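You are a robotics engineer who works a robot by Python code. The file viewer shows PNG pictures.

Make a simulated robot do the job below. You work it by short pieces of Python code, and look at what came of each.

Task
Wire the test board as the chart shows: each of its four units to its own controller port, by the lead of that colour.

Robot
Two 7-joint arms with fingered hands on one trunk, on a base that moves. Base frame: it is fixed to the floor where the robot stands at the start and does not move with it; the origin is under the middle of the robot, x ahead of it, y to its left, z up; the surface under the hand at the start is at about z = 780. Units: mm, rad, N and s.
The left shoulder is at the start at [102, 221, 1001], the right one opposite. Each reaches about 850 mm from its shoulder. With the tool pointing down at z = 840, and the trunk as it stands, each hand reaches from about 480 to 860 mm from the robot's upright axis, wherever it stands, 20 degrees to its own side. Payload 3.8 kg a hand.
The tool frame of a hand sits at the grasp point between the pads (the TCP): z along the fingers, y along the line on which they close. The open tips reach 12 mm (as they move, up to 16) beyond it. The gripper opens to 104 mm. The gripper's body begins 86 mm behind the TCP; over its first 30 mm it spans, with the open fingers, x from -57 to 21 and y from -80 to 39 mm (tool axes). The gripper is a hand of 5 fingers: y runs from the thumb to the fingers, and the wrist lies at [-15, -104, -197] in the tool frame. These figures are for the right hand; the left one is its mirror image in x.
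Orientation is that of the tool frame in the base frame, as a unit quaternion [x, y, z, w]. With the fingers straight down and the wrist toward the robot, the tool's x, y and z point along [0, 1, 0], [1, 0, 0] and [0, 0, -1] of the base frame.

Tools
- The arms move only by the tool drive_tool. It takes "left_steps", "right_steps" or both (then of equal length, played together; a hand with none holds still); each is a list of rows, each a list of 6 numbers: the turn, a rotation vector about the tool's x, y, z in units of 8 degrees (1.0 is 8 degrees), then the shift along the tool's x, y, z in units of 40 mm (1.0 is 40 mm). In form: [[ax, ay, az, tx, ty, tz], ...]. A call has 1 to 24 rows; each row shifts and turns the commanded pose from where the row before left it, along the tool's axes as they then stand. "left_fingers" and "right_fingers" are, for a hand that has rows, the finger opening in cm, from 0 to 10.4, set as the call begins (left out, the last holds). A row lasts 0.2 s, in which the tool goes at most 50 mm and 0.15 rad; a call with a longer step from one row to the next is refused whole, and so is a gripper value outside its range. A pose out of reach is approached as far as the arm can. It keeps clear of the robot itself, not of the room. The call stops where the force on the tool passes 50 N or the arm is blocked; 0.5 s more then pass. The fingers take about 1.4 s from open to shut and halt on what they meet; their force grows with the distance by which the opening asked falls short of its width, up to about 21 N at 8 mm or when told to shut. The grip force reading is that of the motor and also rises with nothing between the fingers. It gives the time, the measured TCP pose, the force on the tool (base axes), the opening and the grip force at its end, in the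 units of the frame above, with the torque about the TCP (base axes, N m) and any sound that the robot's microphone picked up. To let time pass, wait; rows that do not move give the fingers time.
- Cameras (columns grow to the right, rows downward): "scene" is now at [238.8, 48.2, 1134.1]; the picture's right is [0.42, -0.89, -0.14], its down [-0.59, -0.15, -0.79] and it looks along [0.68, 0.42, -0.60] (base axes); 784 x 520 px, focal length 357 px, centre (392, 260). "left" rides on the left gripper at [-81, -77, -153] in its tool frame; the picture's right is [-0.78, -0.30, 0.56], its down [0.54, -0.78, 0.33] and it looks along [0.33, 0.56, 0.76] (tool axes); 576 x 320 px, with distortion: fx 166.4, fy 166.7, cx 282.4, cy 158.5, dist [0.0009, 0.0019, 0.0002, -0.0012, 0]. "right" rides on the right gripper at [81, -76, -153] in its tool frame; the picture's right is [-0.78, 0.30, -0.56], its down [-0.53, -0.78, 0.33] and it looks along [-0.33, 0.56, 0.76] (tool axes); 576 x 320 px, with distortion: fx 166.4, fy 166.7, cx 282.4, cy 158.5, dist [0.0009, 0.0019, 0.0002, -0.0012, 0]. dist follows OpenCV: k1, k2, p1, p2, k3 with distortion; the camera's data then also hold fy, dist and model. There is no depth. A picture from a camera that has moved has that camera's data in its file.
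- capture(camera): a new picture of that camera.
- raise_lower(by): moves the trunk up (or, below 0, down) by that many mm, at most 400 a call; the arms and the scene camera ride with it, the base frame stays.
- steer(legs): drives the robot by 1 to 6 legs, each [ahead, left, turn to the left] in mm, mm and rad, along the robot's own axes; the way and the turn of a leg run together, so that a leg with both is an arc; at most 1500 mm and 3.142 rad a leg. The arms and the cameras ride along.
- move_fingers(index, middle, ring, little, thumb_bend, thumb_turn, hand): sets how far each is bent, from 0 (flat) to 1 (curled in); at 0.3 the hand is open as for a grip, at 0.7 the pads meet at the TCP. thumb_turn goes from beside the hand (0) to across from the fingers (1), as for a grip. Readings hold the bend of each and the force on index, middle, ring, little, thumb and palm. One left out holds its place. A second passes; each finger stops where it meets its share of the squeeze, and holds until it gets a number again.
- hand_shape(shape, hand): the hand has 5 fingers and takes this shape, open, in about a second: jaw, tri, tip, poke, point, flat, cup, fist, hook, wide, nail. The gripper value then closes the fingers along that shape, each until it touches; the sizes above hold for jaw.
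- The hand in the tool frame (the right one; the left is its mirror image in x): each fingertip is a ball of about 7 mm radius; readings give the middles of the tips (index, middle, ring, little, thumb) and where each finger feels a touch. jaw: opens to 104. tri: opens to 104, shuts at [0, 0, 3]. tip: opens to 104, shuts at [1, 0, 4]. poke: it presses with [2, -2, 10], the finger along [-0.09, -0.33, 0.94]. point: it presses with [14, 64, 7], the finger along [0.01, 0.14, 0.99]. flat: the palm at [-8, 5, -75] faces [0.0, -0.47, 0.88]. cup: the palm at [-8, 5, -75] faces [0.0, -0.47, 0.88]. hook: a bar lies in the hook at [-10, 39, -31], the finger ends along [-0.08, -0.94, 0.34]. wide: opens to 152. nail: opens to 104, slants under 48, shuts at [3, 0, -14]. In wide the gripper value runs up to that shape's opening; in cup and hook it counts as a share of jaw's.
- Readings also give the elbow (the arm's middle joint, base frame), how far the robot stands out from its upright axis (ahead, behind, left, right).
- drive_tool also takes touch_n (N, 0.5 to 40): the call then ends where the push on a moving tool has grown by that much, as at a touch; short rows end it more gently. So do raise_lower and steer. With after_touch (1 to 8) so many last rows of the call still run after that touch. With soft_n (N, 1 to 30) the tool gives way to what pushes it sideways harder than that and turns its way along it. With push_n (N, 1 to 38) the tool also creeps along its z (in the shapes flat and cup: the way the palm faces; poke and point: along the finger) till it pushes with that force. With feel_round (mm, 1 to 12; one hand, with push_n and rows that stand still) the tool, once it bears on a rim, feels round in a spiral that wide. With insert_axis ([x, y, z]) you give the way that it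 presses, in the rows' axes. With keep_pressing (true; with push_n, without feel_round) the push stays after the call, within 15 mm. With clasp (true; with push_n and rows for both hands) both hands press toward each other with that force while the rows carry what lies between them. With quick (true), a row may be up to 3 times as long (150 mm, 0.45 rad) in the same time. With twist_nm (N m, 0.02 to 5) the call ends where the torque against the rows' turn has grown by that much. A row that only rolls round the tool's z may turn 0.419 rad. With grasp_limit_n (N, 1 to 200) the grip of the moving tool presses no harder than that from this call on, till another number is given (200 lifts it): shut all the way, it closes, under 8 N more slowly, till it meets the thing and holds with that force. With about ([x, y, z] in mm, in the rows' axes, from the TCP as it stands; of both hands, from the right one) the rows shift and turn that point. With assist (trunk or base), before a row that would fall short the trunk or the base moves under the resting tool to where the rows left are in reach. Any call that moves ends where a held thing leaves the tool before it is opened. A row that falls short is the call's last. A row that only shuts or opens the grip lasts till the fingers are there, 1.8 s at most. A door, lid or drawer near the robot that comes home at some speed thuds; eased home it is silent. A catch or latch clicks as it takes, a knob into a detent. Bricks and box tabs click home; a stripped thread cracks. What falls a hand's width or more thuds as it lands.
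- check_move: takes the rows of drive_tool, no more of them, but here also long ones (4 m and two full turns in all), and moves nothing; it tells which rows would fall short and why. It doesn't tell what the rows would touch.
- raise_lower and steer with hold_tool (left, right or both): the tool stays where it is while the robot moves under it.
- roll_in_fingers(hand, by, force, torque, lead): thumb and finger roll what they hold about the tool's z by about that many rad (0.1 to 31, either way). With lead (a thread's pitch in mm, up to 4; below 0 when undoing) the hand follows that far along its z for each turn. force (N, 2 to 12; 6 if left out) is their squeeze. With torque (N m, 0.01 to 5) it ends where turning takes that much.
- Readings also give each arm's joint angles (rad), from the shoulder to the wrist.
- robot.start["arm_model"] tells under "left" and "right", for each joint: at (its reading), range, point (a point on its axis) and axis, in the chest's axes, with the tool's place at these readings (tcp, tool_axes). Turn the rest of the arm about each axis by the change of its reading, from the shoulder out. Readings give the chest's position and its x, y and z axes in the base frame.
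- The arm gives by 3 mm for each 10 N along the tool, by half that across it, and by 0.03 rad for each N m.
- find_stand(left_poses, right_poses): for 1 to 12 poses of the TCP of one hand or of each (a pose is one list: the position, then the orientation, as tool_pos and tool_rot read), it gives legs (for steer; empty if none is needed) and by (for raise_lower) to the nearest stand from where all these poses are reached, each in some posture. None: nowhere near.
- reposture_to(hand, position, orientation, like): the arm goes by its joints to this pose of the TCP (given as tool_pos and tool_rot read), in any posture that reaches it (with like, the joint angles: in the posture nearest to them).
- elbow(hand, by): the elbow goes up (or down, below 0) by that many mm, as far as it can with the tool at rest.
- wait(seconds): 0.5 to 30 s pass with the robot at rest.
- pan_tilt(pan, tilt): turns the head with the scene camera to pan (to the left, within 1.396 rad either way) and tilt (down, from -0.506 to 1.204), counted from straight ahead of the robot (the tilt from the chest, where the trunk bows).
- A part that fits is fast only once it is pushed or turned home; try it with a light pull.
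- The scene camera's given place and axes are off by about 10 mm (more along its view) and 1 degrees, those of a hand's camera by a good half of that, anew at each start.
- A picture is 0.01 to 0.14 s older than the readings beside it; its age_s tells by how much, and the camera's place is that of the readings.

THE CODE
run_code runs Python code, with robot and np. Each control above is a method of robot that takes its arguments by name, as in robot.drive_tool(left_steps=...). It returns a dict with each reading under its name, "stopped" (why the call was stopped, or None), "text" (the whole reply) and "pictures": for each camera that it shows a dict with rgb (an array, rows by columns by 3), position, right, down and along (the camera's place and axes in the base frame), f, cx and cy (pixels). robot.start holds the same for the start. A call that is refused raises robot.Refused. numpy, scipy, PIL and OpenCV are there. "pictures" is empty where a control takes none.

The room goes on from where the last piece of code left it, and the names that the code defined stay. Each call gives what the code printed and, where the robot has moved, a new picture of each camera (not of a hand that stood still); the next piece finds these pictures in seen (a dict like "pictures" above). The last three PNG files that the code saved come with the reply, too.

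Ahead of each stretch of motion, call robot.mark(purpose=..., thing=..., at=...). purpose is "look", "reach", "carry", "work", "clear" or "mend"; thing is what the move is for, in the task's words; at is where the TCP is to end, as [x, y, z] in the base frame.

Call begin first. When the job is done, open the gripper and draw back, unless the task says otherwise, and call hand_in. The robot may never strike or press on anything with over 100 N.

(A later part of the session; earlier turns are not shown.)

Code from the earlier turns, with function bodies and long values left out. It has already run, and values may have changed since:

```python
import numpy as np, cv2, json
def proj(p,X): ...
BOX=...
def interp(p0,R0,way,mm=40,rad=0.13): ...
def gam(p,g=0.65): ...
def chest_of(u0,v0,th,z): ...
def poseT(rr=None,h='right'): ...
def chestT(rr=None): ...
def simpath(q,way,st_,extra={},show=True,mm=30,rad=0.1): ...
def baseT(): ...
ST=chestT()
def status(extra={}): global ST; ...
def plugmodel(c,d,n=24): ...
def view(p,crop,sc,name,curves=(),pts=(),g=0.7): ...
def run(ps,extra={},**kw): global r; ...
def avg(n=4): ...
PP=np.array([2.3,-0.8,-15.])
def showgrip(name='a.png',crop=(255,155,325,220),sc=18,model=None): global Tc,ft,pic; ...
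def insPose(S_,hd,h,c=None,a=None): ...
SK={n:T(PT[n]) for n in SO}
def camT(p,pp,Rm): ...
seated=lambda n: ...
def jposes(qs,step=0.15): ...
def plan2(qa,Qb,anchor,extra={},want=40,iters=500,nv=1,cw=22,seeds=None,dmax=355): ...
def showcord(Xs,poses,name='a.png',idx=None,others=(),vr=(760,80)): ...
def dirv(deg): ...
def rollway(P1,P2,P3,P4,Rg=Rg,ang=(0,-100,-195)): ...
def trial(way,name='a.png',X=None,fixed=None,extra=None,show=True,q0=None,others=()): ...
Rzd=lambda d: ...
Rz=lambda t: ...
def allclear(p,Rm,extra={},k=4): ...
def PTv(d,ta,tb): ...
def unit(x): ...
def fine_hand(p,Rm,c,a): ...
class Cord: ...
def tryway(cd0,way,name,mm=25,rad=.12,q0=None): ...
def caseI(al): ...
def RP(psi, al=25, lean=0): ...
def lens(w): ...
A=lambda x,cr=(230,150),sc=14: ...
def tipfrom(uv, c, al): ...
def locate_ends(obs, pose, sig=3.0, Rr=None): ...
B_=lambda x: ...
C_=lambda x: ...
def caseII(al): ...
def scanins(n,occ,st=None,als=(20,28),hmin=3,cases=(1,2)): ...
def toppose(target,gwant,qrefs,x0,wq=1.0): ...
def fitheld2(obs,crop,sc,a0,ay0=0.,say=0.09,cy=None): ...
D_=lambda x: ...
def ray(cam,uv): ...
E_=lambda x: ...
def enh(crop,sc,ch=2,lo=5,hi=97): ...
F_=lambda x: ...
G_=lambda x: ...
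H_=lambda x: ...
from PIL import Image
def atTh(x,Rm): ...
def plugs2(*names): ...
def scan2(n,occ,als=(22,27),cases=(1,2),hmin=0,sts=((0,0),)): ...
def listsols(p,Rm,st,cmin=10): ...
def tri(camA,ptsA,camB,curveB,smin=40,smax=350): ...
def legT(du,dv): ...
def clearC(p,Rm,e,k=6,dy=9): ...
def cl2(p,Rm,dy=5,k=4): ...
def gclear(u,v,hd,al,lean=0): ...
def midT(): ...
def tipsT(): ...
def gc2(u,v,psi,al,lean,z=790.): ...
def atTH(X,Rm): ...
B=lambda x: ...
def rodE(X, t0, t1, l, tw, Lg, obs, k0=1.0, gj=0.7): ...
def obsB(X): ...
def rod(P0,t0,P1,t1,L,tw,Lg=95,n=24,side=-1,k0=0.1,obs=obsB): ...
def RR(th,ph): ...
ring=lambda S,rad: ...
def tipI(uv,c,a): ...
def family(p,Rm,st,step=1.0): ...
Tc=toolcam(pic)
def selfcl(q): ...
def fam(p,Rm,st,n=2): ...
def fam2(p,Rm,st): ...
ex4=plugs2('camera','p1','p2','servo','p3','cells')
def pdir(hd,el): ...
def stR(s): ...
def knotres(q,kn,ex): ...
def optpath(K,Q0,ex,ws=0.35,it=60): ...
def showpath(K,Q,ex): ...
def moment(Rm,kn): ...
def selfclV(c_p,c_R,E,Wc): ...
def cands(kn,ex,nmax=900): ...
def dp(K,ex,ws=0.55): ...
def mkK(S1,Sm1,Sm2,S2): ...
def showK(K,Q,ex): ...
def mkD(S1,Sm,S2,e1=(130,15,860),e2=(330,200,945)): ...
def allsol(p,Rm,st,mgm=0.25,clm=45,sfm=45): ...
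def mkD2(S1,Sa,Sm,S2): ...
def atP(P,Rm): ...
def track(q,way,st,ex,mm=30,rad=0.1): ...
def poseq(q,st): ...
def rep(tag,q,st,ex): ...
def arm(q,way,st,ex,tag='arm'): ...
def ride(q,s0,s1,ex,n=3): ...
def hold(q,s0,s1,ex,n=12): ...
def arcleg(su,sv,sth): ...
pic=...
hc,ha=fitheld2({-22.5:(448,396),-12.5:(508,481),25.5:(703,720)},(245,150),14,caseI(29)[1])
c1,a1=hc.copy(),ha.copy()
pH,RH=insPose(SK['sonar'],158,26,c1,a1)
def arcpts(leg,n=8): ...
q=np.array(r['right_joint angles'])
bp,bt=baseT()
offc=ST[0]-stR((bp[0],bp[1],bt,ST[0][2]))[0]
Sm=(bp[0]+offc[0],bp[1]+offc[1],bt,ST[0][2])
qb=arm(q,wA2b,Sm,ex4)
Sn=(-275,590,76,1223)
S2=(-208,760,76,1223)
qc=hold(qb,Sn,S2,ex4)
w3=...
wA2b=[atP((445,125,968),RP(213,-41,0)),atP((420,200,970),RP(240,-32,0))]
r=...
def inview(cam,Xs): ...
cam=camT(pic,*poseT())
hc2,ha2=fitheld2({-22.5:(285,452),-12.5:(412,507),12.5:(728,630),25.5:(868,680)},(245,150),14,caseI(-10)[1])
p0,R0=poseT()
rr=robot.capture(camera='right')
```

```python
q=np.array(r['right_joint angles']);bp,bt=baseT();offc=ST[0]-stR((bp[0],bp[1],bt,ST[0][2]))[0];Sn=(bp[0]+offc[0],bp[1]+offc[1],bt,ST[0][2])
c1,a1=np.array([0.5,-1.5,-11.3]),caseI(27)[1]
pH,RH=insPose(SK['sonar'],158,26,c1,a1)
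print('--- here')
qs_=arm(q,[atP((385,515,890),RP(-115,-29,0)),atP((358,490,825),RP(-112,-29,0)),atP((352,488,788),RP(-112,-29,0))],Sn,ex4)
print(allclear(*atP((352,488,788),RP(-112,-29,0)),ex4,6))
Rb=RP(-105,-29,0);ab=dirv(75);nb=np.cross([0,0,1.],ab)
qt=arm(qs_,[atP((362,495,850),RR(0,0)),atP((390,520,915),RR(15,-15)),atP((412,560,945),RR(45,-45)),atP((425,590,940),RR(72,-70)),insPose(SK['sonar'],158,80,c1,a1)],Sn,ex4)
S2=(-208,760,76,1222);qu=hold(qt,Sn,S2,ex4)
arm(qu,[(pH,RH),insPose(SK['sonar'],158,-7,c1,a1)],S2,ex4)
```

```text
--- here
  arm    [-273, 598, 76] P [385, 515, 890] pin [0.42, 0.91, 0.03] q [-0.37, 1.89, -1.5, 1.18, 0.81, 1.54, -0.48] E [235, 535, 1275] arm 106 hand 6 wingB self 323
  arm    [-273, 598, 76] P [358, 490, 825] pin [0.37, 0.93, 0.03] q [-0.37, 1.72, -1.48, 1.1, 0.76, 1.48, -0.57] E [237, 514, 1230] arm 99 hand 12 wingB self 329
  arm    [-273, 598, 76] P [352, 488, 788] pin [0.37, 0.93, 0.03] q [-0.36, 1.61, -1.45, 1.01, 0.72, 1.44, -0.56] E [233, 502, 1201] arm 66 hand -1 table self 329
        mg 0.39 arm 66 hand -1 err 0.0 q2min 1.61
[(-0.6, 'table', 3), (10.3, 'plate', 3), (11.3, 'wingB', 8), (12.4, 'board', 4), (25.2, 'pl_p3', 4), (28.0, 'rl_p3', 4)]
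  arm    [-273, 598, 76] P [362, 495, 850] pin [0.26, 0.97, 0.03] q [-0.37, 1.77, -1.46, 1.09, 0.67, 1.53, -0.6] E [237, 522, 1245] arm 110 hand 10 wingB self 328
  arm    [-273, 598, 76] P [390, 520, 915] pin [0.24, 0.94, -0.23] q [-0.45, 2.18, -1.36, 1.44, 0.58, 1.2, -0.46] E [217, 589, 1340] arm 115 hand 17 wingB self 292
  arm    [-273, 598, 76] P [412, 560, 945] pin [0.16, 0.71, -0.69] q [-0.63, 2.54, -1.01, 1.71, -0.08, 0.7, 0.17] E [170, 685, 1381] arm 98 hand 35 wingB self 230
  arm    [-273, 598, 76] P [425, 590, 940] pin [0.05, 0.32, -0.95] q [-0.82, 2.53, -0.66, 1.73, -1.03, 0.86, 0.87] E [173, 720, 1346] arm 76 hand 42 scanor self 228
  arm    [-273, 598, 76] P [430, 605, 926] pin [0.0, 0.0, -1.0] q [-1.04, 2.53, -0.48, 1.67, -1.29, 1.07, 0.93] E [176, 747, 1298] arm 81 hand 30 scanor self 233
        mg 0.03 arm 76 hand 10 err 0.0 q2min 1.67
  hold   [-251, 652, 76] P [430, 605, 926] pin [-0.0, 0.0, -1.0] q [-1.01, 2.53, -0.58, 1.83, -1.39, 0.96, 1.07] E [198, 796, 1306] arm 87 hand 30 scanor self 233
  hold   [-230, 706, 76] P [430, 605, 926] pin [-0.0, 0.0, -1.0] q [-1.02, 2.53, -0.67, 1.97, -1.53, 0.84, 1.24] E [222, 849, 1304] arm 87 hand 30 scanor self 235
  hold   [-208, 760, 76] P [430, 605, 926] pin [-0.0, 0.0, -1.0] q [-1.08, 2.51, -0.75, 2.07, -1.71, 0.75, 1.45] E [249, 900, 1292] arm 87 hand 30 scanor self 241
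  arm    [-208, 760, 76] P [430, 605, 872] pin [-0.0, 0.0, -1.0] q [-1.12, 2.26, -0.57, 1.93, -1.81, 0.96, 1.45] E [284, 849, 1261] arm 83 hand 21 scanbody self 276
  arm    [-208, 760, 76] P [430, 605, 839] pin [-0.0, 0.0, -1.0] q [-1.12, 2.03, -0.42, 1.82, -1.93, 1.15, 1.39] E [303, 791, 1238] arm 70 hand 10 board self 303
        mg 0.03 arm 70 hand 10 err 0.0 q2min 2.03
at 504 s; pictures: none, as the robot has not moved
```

```python
import inspect, linecache
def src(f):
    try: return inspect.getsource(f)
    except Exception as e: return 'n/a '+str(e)
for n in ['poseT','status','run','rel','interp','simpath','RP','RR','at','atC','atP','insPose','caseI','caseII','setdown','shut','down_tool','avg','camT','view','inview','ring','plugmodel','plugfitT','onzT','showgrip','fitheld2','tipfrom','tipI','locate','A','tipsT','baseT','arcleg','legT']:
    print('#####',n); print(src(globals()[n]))
```

```text
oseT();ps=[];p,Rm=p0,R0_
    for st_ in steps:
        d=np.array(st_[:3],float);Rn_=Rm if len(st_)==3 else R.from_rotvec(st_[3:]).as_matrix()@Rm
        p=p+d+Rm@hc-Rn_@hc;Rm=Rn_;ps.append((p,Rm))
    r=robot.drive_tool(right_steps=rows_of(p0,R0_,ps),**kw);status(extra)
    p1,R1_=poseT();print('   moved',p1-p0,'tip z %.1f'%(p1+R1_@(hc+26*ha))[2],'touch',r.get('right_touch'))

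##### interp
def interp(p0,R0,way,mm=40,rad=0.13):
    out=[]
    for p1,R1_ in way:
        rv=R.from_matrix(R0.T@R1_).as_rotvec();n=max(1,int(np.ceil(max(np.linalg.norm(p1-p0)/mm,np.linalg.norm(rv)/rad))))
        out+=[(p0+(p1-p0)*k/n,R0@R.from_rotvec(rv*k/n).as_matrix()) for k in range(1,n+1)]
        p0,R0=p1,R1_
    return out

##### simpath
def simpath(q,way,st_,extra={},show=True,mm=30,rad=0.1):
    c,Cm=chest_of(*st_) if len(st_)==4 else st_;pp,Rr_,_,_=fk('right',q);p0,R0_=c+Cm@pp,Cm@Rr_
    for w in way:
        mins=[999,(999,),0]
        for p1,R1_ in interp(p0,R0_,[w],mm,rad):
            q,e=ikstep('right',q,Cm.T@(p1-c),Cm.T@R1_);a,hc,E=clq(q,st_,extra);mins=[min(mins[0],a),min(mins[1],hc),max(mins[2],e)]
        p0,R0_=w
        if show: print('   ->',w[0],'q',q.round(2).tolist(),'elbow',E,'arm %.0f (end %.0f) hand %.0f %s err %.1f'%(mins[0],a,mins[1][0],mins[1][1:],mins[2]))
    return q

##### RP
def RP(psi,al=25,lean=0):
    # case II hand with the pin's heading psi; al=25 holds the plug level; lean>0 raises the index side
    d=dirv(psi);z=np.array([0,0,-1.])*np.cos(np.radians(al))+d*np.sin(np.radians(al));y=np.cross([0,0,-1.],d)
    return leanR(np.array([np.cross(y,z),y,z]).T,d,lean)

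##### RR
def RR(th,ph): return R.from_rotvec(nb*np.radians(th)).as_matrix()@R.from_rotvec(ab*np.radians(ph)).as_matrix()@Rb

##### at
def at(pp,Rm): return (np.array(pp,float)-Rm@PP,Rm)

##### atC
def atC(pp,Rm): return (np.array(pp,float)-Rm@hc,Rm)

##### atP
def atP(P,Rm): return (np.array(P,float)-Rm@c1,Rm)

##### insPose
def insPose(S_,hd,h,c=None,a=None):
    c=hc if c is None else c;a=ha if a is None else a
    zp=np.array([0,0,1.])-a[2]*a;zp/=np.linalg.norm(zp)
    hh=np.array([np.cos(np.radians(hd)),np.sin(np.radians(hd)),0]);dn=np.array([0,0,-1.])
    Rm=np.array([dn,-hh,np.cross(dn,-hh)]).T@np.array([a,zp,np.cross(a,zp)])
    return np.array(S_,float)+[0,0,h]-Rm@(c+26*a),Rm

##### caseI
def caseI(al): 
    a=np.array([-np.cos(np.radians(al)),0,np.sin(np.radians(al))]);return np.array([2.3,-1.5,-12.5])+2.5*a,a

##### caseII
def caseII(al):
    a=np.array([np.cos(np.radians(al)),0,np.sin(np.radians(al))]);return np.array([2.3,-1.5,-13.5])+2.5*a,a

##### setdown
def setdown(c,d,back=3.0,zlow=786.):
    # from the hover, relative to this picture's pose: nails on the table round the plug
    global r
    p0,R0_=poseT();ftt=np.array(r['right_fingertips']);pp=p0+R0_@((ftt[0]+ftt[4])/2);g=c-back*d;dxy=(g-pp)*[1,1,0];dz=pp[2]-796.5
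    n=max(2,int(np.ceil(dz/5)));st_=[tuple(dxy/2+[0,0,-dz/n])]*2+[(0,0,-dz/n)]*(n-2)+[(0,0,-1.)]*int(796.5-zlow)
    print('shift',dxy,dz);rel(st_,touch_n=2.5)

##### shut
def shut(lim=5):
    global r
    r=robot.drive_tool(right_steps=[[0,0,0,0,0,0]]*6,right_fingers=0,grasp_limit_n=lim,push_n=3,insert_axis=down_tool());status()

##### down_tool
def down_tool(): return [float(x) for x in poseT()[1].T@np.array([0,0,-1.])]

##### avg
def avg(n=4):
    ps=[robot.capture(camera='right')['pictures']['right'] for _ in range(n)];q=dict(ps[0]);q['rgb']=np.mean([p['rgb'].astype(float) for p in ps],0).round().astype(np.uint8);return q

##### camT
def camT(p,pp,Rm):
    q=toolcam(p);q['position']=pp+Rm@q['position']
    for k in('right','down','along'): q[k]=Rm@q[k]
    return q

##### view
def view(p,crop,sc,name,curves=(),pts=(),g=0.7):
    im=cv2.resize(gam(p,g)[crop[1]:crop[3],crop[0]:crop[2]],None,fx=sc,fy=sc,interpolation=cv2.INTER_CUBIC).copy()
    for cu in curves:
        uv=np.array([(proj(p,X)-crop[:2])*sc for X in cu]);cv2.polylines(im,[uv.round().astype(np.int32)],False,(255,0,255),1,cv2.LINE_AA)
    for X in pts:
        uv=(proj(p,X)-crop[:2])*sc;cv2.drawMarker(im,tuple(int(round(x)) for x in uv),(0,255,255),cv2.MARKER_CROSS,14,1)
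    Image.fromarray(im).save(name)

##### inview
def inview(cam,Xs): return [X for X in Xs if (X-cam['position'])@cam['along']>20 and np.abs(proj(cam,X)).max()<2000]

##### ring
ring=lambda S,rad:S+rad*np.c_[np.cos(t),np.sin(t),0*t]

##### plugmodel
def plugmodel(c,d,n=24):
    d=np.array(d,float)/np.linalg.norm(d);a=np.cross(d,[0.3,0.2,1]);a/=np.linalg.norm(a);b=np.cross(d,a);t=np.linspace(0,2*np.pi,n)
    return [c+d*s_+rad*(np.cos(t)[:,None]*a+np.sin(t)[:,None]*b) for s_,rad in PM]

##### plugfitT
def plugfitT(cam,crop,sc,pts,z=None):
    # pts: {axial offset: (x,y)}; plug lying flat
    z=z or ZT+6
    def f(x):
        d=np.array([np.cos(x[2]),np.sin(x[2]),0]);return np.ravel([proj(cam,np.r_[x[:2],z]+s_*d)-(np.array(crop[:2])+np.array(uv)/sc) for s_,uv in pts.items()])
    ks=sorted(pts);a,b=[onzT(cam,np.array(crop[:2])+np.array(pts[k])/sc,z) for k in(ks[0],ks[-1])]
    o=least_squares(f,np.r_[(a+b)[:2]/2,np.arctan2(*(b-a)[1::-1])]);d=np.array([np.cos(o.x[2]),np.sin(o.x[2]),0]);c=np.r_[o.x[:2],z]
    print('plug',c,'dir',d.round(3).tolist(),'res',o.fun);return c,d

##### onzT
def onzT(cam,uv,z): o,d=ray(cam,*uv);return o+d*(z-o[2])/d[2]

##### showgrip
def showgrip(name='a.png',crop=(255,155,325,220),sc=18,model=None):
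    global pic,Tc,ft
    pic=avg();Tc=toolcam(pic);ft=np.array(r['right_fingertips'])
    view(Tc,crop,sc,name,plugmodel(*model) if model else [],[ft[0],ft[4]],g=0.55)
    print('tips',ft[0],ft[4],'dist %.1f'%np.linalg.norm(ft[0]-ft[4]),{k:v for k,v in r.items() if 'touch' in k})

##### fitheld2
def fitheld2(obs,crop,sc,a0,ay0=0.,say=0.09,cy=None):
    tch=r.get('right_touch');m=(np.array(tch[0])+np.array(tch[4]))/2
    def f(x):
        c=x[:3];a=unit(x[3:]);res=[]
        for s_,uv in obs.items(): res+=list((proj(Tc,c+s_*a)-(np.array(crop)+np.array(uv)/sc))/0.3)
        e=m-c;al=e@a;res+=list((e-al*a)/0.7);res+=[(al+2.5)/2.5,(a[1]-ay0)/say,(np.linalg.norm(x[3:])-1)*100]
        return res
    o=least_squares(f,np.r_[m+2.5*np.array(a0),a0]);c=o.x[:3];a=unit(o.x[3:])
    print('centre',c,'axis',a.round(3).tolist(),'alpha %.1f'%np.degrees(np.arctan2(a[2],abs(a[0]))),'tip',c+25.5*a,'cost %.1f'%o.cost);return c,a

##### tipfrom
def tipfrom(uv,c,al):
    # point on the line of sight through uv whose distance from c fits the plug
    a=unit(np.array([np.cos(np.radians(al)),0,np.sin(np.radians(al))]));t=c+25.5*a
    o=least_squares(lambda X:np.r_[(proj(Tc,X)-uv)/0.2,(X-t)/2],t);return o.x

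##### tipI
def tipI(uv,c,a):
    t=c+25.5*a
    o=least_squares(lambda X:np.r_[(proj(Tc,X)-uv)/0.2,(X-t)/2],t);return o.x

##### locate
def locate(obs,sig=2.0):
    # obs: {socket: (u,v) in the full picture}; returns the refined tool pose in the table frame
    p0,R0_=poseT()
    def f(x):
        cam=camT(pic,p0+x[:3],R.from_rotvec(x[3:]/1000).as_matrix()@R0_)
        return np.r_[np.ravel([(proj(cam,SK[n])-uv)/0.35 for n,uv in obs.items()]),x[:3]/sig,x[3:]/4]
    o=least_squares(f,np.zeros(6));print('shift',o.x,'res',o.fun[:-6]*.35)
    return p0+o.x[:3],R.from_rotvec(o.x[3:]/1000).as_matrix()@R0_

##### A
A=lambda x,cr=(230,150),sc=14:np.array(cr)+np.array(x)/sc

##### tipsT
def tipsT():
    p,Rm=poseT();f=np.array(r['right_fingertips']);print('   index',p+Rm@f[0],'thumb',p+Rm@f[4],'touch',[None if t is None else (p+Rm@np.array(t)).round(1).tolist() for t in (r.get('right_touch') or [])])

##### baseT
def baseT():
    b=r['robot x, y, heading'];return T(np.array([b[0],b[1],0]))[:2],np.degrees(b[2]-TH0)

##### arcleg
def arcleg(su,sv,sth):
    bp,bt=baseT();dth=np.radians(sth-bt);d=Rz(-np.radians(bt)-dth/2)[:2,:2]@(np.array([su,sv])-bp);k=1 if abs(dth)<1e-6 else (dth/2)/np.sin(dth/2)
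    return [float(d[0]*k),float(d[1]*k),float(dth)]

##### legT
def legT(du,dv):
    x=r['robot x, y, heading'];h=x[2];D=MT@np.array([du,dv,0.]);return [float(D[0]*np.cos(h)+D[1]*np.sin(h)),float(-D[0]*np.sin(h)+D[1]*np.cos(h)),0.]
at 504 s; pictures: none, as the robot has not moved
```

```python
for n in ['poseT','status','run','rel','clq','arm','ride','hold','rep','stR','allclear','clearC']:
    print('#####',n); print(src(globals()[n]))
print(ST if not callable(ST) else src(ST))
print(BOX)
print(ex4.keys() if hasattr(ex4,'keys') else ex4)
pic=avg();Image.fromarray(cv2.resize(gam(pic,0.7),None,fx=2.5,fy=2.5,interpolation=cv2.INTER_CUBIC)).save('a.png')
ps=robot.capture(camera='scene')['pictures']['scene'];Image.fromarray(cv2.resize(gam(ps,0.8),None,fx=1.8,fy=1.8,interpolation=cv2.INTER_CUBIC)).save('b.png')
pl=robot.capture(camera='left')['pictures']['left'];Image.fromarray(cv2.resize(gam(pl,0.8),None,fx=2,fy=2,interpolation=cv2.INTER_CUBIC)).save('c.png')
status()
```

```text
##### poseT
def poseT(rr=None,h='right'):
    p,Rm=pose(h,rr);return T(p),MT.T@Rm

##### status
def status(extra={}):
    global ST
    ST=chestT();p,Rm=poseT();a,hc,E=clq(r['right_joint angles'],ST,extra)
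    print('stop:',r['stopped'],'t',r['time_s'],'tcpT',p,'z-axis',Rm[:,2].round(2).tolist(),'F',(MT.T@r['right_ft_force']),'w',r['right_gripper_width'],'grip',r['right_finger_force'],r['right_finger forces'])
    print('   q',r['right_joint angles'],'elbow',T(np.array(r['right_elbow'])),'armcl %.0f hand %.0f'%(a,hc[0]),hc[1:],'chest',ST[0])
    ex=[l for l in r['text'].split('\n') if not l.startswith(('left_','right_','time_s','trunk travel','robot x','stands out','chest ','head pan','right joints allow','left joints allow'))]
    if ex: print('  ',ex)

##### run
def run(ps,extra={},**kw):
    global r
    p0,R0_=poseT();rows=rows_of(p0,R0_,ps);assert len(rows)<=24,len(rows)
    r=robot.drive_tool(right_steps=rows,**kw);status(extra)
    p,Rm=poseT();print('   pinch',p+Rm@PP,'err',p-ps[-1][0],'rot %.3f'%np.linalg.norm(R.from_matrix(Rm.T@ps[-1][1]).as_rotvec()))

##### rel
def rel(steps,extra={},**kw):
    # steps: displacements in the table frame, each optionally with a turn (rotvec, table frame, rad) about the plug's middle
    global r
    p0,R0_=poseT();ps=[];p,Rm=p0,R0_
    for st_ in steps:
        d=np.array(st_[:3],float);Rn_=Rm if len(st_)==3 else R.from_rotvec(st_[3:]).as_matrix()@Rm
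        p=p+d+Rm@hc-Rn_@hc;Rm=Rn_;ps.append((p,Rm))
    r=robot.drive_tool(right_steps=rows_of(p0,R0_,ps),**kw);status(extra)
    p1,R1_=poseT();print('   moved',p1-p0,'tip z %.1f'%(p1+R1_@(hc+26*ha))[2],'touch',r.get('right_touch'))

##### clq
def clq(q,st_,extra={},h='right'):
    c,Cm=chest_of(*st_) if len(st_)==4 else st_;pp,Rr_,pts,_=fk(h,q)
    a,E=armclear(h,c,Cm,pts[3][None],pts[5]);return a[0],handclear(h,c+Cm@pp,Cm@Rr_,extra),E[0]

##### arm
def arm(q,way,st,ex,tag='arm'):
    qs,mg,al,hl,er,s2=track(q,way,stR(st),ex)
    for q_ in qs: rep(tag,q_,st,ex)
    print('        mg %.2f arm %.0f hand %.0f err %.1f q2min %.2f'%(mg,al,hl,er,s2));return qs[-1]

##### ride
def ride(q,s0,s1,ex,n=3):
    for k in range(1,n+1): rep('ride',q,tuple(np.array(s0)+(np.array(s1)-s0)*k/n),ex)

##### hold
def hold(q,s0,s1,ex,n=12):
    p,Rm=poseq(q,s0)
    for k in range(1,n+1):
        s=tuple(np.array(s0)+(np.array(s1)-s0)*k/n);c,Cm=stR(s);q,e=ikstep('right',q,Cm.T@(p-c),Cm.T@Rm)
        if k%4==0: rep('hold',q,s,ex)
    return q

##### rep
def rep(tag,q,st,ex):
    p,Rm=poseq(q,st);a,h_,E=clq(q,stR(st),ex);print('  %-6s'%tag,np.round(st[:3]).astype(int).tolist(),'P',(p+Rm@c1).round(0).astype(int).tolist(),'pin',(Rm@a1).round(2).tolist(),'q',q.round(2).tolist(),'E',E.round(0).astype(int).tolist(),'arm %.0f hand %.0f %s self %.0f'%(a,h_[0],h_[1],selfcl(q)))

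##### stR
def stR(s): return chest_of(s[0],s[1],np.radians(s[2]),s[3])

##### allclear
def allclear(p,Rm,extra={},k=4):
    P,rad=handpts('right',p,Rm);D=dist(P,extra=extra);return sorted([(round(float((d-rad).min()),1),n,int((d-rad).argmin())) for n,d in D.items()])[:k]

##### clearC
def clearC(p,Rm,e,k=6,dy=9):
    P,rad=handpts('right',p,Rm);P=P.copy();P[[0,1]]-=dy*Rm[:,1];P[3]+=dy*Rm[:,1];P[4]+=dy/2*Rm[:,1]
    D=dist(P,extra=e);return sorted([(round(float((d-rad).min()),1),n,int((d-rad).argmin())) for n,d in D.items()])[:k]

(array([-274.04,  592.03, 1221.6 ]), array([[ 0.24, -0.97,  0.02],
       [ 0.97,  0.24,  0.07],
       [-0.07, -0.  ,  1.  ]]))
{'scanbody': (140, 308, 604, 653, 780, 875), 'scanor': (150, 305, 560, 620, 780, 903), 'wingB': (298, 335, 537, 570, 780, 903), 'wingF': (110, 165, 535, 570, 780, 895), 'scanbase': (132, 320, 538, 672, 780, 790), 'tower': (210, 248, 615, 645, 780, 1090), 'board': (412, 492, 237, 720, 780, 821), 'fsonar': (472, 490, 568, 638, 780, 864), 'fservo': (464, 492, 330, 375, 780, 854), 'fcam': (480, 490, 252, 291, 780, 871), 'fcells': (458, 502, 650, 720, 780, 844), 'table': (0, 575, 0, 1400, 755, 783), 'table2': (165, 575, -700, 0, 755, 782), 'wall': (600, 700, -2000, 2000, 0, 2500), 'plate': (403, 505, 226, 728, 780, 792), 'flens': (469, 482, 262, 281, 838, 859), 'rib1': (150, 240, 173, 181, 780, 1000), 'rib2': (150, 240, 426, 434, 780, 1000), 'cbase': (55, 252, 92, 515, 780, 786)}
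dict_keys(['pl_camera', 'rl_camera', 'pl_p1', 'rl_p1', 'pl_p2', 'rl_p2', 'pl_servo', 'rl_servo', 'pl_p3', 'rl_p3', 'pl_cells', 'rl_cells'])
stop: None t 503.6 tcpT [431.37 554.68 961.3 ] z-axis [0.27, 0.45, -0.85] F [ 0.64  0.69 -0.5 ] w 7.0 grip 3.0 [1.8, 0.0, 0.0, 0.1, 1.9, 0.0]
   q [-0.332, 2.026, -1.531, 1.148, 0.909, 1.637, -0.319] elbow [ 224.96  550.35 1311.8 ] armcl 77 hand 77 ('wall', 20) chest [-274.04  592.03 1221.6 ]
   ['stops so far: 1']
at 504 s; pictures: a.png, b.png, c.png
```

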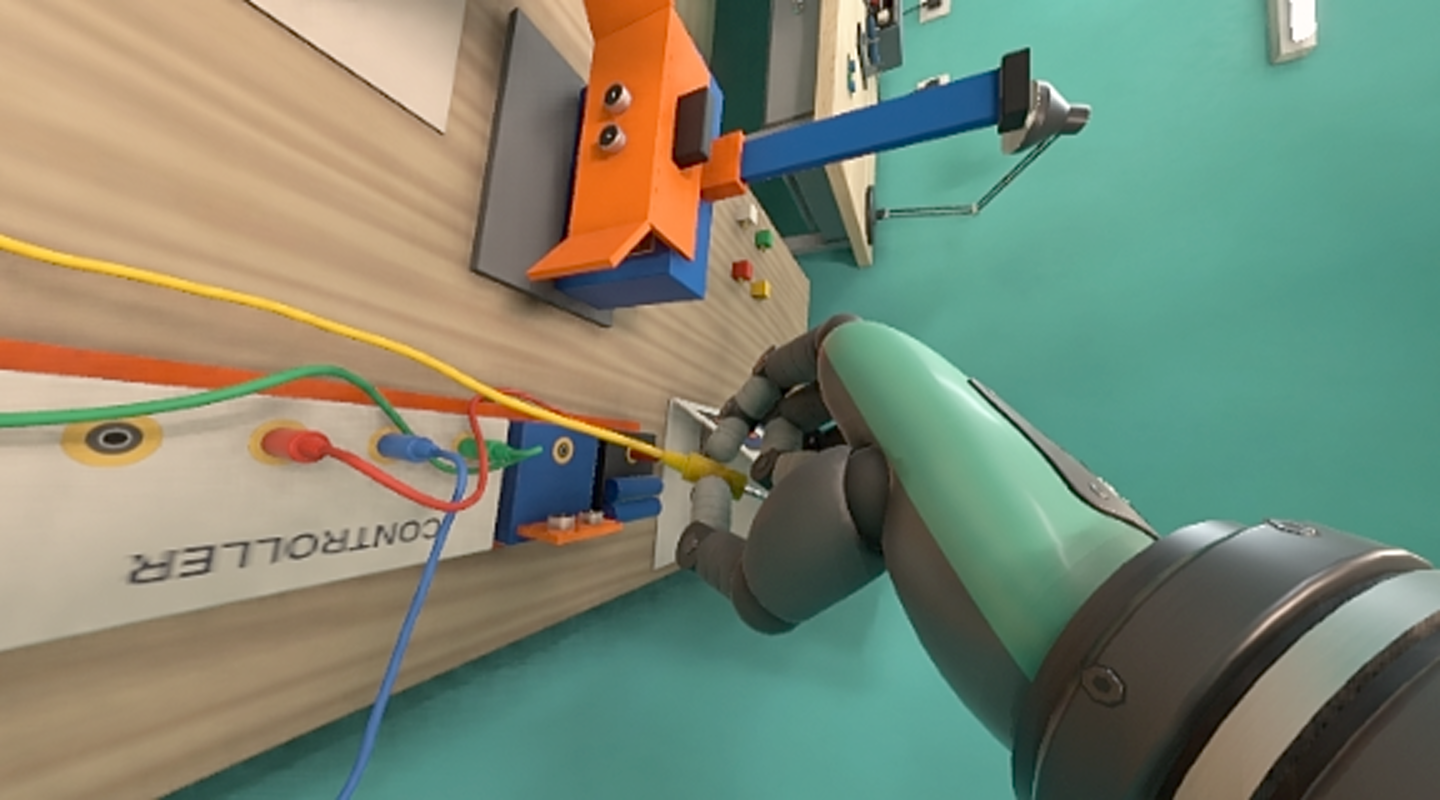

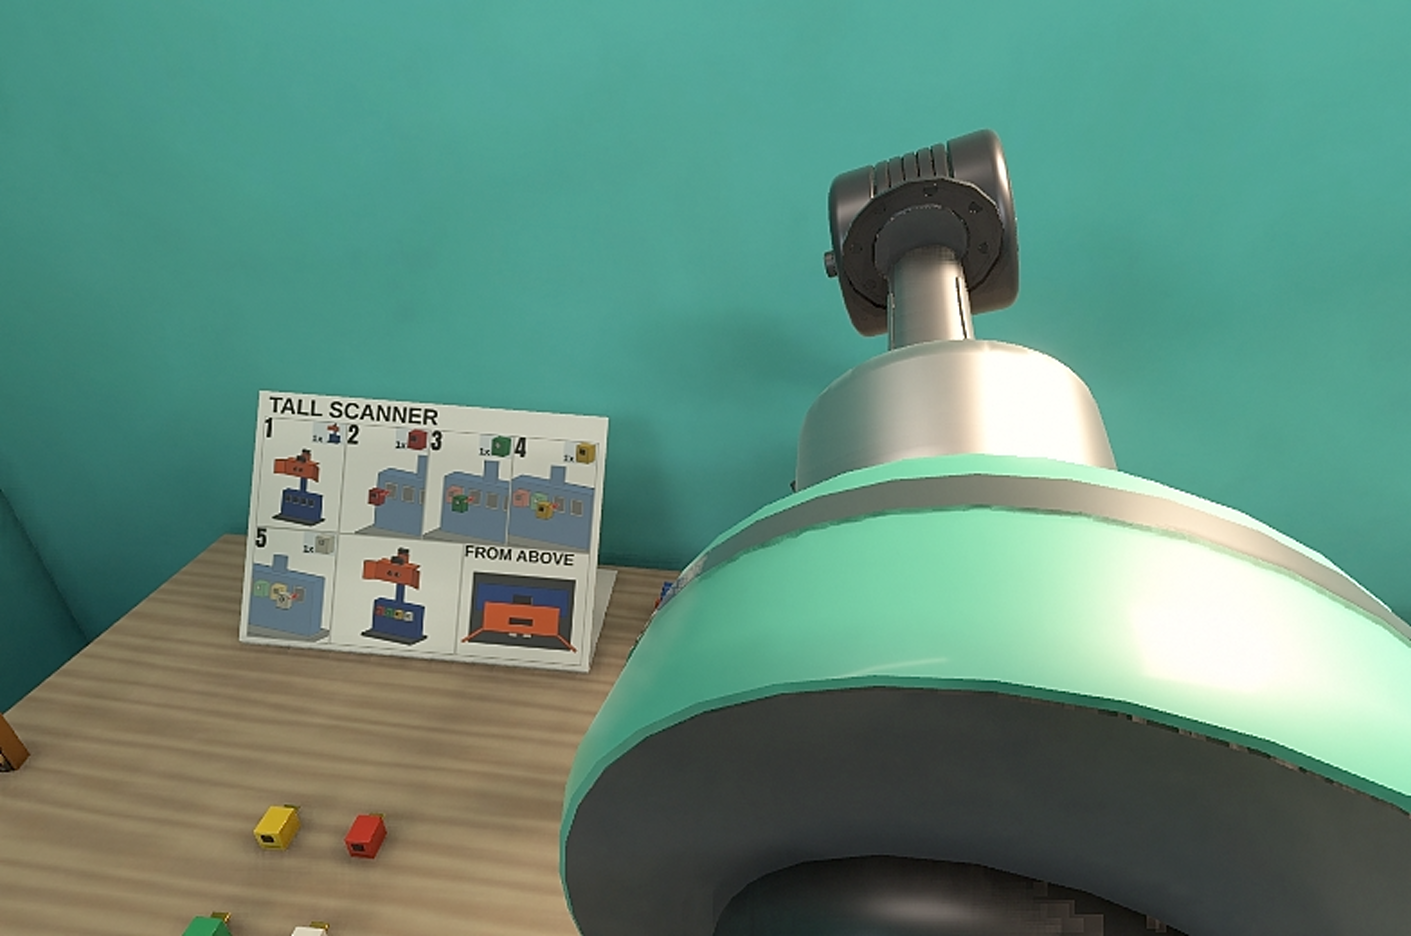

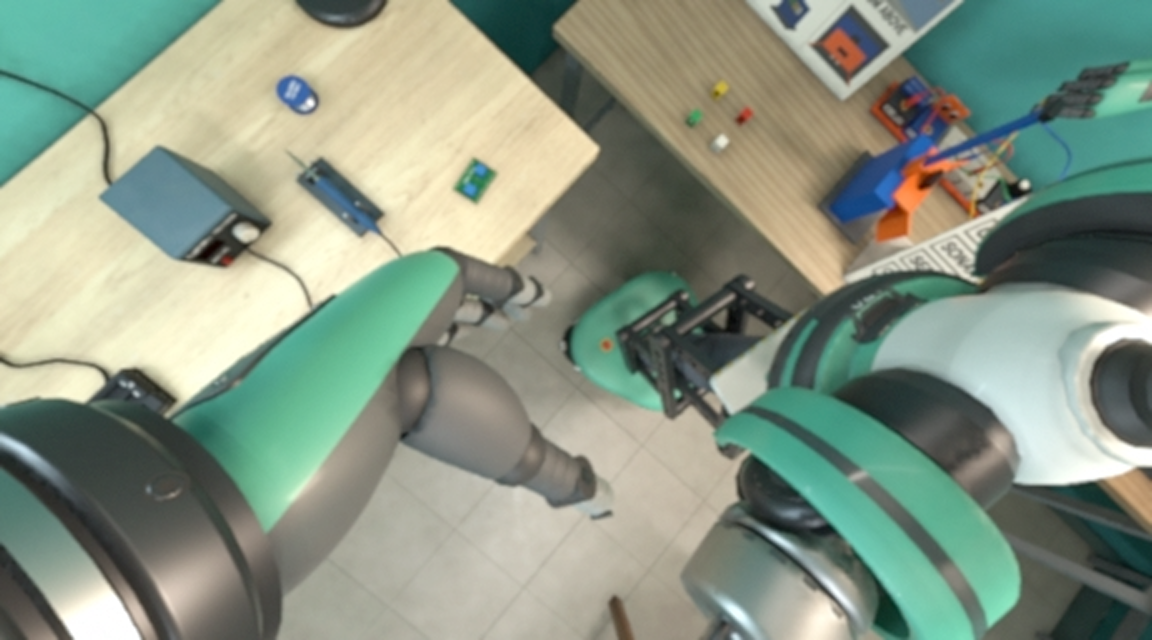

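```python
showgrip('a.png',(255,160,325,215),18,model=(hc,ha))
print(hc,ha,c1,a1,PP)
q0=np.array(r['right_joint angles']);ST=chestT()
for vv in (450,465,480):
  for psi in (-112,-105):
    print('---',vv,psi)
    way=[atP((395,vv+35,895),RP(psi-3,-29)),atP((360,vv+5,825),RP(psi,-29)),atP((355,vv,788),RP(psi,-29))]
    qq=simpath(q0,way,ST,ex4)
    print(allclear(*way[-1],ex4,6))
```

```text
tips [  3.8   9.5 -14.4] [  1.8 -12.7 -15.7] dist 22.3 {'right_touch': [[0.1, 4.7, -9.4], None, None, None, [-0.1, -7.6, -8.9]]}
[  0.34  -1.56 -11.22] [-0.88  0.01  0.48] [  0.5  -1.5 -11.3] [-0.89  0.    0.45] [  2.3  -0.8 -15. ]
--- 450 -112
   -> [396.14 491.   885.36] q [-0.36, 1.82, -1.58, 1.05, 0.84, 1.63, -0.48] elbow [ 235.94  522.7  1258.45] arm 82 (end 96) hand 28 ('rl_p3', 3) err 0.0
   -> [360.83 461.05 815.36] q [-0.36, 1.64, -1.58, 0.98, 0.81, 1.57, -0.6] elbow [ 233.72  501.2  1211.78] arm 95 (end 95) hand 10 ('rl_p3', 3) err 0.0
   -> [355.83 456.05 778.36] q [-0.35, 1.52, -1.56, 0.86, 0.78, 1.55, -0.58] elbow [ 227.26  488.53 1178.82] arm 61 (end 61) hand -1 ('table', 3) err 0.0
[(-0.6, 'table', 3), (7.3, 'plate', 3), (9.5, 'board', 4), (29.5, 'rl_servo', 16), (37.3, 'rl_camera', 17), (41.5, 'pl_camera', 17)]
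--- 450 -105
   -> [395.4  491.09 885.36] q [-0.37, 1.79, -1.54, 0.97, 0.75, 1.67, -0.52] elbow [ 236.59  521.14 1250.88] arm 78 (end 83) hand 28 ('rl_p3', 3) err 0.0
   -> [360.08 461.1  815.36] q [-0.38, 1.63, -1.53, 0.92, 0.7, 1.59, -0.64] elbow [ 233.28  500.25 1206.34] arm 91 (end 91) hand 8 ('rl_p3', 3) err 0.0
   -> [355.08 456.1  778.36] q [-0.36, 1.5, -1.51, 0.79, 0.66, 1.57, -0.61] elbow [ 225.83  487.23 1172.31] arm 56 (end 56) hand -1 ('table', 3) err 0.0
[(-0.6, 'table', 3), (5.4, 'plate', 3), (5.5, 'board', 4), (19.5, 'rl_camera', 17), (26.2, 'pl_camera', 17), (27.9, 'rl_servo', 16)]
--- 465 -112
   -> [396.14 506.   885.36] q [-0.36, 1.85, -1.54, 1.09, 0.82, 1.6, -0.47] elbow [ 235.81  527.95 1265.53] arm 82 (end 96) hand 24 ('wingB', 1) err 0.0
   -> [360.83 476.05 815.36] q [-0.37, 1.68, -1.53, 1.03, 0.78, 1.53, -0.59] elbow [ 235.13  506.35 1219.74] arm 98 (end 98) hand 11 ('rl_p3', 3) err 0.0
   -> [355.83 471.05 778.36] q [-0.35, 1.56, -1.51, 0.92, 0.75, 1.5, -0.57] elbow [ 229.88  493.44 1187.48] arm 64 (end 64) hand -1 ('table', 3) err 0.0
[(-0.6, 'table', 3), (7.3, 'plate', 3), (9.5, 'board', 4), (31.0, 'pl_p3', 4), (34.4, 'wingB', 8), (34.5, 'rl_p3', 4)]
--- 465 -105
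   -> [395.4  506.09 885.36] q [-0.38, 1.82, -1.49, 1.01, 0.73, 1.64, -0.5] elbow [ 236.7   526.5  1257.94] arm 78 (end 83) hand 29 ('rl_p2', 3) err 0.0
   -> [360.08 476.1  815.36] q [-0.39, 1.66, -1.48, 0.97, 0.68, 1.55, -0.62] elbow [ 234.88  505.5  1214.26] arm 93 (end 95) hand 11 ('board', 3) err 0.0
   -> [355.08 471.1  778.36] q [-0.37, 1.53, -1.45, 0.85, 0.63, 1.53, -0.59] elbow [ 228.73  492.2  1181.15] arm 60 (end 60) hand -1 ('table', 3) err 0.0
[(-0.6, 'table', 3), (5.4, 'plate', 3), (5.5, 'board', 4), (24.6, 'pl_p3', 4), (25.8, 'rl_camera', 17), (28.1, 'rl_p3', 4)]
--- 480 -112
   -> [396.14 521.   885.36] q [-0.37, 1.88, -1.49, 1.12, 0.81, 1.57, -0.45] elbow [ 235.52  533.   1271.86] arm 83 (end 96) hand 11 ('wingB', 1) err 0.0
   -> [360.83 491.05 815.36] q [-0.38, 1.71, -1.48, 1.07, 0.76, 1.49, -0.57] elbow [ 236.19  511.28 1226.85] arm 98 (end 98) hand 11 ('rl_p2', 3) err 0.0
   -> [355.83 486.05 778.36] q [-0.36, 1.59, -1.45, 0.96, 0.73, 1.47, -0.55] elbow [ 231.95  498.02 1195.11] arm 64 (end 64) hand -1 ('table', 3) err 0.0
[(-0.6, 'table', 3), (7.3, 'plate', 3), (9.5, 'board', 4), (19.9, 'wingB', 8), (23.8, 'pl_p3', 4), (27.0, 'rl_p3', 4)]
--- 480 -105
   -> [395.4  521.09 885.36] q [-0.39, 1.85, -1.45, 1.05, 0.71, 1.6, -0.48] elbow [ 236.63  531.66 1264.21] arm 79 (end 83) hand 16 ('wingB', 1) err 0.0
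   -> [360.08 491.1  815.36] q [-0.4, 1.69, -1.43, 1.01, 0.66, 1.52, -0.6] elbow [ 236.11  510.51 1221.28] arm 93 (end 96) hand 8 ('rl_p2', 3) err 0.0
   -> [355.08 486.1  778.36] q [-0.38, 1.56, -1.39, 0.9, 0.61, 1.49, -0.58] elbow [ 231.01  496.79 1188.83] arm 60 (end 60) hand -1 ('table', 3) err 0.0
[(-0.6, 'table', 3), (5.4, 'plate', 3), (5.5, 'board', 4), (18.4, 'pl_p3', 4), (20.5, 'wingB', 8), (21.5, 'rl_p3', 4)]
at 504 s; pictures: a.png
```

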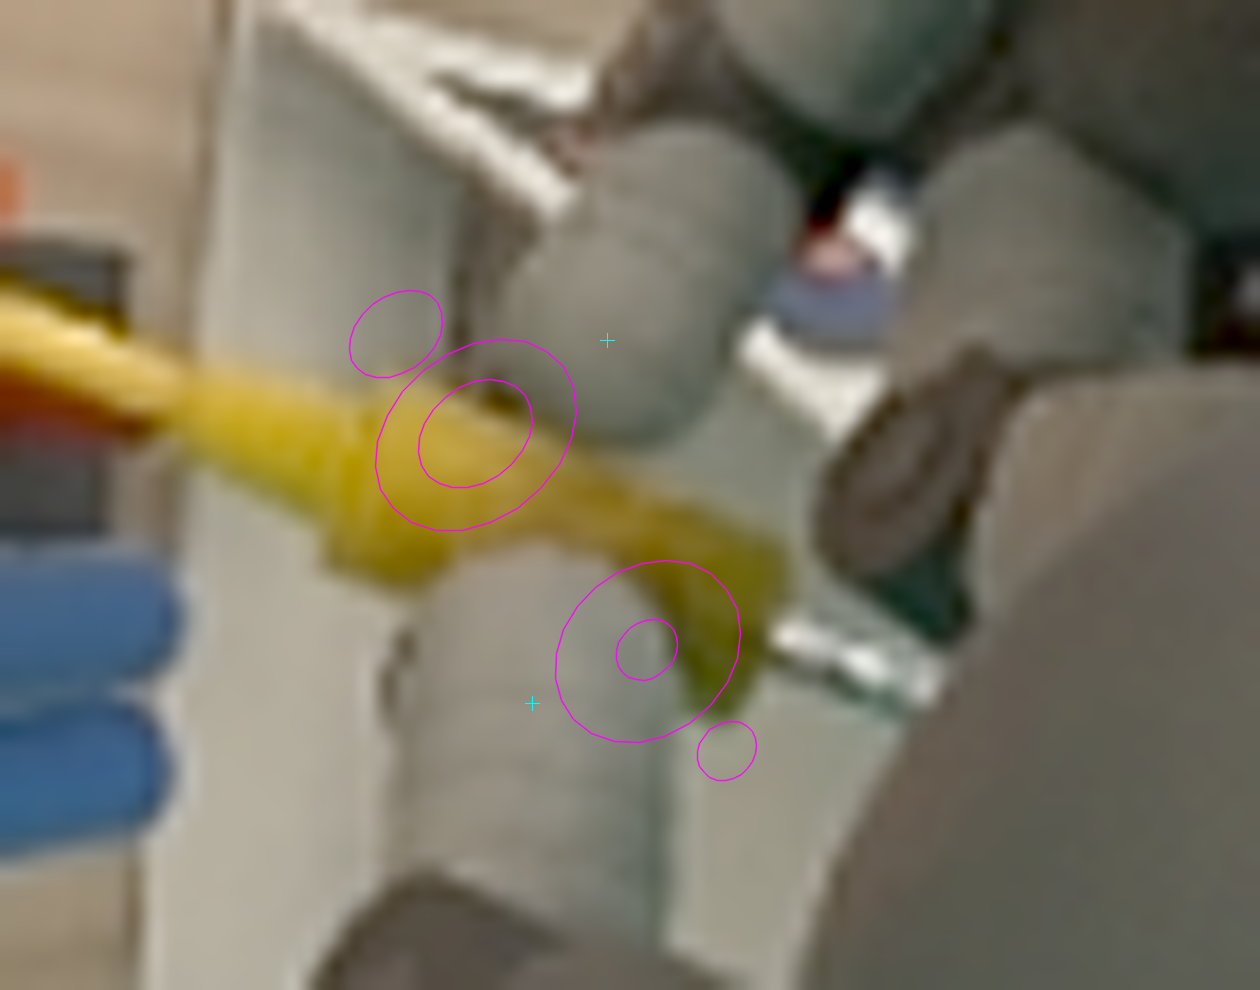

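```python
q0=np.array(r['right_joint angles']);bp,bt=baseT();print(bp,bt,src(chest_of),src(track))
s0=(bp[0],bp[1],bt,1221.6)
print(stR(s0)[0],chestT()[0])
rep('now',q0,s0,ex4)
Rb=RP(-105,-29)
for su in (-272,-240,-203):
    print('=== stand u',su)
    s1=(su,766,76,1221.6)
    du=su-bp[0]
    q=arm(q0,[atP((368-du*0.5,552,955),RP(-112,-30))],s0,ex4)
    ride(q,s0,s1,ex4)
    q=arm(q,[atP((352,714,880),RP(-106,-29)),atP((345,712,820),Rb),atP((345,712,788),Rb)],s1,ex4)
    q=arm(q,[atP((352,705,850),RR(0,0)),atP((375,690,900),RR(20,-20)),atP((400,655,930),RR(48,-48)),atP((420,620,930),RR(72,-70)),insPose(SK['sonar'],158,60,c1,a1),insPose(SK['sonar'],158,0,c1,a1),insPose(SK['sonar'],158,-13,c1,a1)],s1,ex4)
```

```text
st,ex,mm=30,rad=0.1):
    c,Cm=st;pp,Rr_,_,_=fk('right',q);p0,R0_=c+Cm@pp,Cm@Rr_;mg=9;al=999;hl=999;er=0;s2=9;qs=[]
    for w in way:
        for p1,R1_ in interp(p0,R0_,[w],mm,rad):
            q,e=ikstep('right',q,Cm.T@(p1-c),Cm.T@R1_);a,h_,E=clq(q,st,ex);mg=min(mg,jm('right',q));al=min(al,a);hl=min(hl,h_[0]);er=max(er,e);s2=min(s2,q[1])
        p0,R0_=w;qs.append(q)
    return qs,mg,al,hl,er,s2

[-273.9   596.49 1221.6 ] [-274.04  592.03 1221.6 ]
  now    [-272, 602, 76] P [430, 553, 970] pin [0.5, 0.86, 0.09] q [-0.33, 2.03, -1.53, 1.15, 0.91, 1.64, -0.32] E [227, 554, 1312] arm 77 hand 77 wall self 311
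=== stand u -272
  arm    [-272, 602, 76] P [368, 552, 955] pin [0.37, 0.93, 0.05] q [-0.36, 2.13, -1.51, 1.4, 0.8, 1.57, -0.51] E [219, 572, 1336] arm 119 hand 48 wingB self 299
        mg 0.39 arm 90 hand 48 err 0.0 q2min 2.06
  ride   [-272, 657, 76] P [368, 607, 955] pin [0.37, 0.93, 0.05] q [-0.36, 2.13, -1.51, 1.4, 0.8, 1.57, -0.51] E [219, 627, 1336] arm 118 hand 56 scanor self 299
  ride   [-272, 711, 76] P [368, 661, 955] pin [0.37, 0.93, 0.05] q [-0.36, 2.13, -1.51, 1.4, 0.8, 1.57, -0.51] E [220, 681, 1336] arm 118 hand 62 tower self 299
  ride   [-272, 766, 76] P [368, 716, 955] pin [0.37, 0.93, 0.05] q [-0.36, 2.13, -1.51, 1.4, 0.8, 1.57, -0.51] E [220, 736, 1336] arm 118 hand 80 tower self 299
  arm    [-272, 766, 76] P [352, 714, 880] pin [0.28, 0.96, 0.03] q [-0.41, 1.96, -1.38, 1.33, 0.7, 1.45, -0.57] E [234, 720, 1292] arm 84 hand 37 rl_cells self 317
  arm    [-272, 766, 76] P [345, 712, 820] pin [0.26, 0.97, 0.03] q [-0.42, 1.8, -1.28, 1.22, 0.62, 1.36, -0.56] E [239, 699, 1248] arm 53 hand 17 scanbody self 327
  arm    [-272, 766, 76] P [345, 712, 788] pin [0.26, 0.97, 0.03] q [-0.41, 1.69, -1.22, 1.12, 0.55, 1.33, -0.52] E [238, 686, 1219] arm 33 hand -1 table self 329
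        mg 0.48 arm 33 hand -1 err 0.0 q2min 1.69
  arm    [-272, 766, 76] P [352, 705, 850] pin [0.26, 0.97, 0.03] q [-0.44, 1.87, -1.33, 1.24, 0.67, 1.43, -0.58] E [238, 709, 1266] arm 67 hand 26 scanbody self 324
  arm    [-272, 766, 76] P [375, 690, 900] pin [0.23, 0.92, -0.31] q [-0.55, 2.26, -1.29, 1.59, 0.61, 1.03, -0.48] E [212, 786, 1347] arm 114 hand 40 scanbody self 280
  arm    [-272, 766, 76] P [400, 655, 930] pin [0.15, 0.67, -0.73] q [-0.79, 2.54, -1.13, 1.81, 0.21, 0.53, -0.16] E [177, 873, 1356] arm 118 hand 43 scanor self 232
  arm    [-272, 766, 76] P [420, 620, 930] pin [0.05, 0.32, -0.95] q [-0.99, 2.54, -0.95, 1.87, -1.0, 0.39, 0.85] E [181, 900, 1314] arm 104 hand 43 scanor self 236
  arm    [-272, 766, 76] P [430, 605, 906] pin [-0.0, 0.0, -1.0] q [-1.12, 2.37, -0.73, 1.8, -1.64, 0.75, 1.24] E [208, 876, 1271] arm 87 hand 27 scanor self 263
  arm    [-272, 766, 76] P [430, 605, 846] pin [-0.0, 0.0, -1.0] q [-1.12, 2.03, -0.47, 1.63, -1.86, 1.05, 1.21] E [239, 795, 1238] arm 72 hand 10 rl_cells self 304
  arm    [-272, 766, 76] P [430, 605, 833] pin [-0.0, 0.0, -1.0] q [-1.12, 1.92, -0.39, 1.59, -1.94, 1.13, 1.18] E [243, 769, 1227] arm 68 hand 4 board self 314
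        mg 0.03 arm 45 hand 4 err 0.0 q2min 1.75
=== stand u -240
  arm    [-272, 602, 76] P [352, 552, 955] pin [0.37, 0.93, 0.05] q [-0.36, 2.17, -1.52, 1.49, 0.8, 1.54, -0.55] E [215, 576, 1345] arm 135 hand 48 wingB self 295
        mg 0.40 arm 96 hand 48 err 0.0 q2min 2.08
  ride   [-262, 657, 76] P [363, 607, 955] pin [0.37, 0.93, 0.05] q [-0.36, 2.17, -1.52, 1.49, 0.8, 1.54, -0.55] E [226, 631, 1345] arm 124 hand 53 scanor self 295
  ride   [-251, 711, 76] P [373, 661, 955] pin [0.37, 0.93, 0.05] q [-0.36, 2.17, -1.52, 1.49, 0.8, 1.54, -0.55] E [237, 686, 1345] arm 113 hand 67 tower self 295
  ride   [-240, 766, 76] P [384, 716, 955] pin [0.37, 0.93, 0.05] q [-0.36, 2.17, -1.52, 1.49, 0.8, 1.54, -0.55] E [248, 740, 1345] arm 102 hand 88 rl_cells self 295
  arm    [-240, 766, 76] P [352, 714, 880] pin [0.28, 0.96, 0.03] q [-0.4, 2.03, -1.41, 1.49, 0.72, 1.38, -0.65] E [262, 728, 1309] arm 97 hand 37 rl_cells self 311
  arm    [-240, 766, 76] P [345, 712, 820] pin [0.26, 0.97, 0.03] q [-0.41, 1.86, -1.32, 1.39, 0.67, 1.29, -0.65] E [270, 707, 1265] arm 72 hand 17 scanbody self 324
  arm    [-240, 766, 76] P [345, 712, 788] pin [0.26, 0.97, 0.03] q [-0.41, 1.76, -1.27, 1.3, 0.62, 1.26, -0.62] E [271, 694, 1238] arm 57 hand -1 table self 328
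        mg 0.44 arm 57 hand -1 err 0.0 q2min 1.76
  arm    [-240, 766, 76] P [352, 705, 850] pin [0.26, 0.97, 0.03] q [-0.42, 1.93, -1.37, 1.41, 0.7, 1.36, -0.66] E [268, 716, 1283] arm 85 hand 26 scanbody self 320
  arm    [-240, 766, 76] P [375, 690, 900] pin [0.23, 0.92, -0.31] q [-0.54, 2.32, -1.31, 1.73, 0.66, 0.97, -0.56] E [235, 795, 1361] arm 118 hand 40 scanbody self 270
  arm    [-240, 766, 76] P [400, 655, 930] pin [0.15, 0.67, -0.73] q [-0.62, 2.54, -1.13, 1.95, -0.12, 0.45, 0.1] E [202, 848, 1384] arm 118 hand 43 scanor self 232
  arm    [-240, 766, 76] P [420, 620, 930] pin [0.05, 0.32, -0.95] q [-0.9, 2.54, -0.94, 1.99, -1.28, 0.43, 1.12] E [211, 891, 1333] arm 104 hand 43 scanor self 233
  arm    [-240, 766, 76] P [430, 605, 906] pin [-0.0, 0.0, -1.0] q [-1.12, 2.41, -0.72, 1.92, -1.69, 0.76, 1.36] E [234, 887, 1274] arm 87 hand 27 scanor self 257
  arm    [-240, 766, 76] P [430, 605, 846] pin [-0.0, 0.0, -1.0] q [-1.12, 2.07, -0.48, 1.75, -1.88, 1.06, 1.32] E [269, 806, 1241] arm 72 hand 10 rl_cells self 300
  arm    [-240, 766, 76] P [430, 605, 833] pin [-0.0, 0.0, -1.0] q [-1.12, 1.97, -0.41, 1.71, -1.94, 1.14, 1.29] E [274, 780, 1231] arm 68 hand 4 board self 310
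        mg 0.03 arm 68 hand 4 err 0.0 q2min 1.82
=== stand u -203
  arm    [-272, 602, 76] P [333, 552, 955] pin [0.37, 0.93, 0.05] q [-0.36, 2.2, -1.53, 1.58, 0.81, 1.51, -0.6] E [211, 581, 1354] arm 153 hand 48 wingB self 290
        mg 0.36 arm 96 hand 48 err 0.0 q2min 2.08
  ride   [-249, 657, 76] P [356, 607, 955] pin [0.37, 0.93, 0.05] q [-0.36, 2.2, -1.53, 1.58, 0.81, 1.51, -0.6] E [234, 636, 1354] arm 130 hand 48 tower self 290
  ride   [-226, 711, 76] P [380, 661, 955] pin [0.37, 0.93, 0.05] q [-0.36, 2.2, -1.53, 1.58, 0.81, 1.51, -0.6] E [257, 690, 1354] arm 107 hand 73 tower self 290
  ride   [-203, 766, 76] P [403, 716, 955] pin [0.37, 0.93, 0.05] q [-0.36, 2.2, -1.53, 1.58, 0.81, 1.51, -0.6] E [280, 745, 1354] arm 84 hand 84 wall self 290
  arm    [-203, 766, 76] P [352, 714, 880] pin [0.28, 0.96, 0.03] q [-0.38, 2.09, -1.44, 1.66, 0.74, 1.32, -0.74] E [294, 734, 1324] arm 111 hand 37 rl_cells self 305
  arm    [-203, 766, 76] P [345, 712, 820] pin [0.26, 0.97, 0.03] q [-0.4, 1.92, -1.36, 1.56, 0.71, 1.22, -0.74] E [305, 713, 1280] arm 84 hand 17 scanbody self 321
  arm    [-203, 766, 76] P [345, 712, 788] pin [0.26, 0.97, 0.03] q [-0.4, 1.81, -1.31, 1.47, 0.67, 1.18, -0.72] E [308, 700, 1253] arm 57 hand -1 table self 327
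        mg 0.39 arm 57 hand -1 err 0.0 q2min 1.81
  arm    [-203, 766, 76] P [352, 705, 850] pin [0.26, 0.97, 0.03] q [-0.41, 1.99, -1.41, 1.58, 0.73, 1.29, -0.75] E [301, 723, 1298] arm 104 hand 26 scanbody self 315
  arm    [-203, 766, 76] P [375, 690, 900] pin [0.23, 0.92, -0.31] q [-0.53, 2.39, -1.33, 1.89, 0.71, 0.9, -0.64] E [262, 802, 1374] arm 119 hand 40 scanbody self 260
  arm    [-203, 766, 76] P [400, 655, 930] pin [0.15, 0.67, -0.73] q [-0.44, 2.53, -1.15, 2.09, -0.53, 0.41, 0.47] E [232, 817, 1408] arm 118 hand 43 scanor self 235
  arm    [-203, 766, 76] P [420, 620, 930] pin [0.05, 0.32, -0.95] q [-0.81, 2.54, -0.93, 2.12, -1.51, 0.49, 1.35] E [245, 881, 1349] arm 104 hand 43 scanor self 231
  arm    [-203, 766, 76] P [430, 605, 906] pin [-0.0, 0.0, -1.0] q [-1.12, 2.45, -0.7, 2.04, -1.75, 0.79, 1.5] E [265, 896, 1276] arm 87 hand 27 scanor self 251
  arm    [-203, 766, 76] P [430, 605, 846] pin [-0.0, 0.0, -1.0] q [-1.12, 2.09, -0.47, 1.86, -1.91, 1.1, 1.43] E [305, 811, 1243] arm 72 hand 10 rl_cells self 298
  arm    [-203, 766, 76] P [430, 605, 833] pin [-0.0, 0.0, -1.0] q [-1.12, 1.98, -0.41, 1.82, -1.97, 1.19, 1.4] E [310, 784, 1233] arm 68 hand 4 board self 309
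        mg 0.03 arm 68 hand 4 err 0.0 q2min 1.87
at 504 s; pictures: none, as the robot has not moved
```

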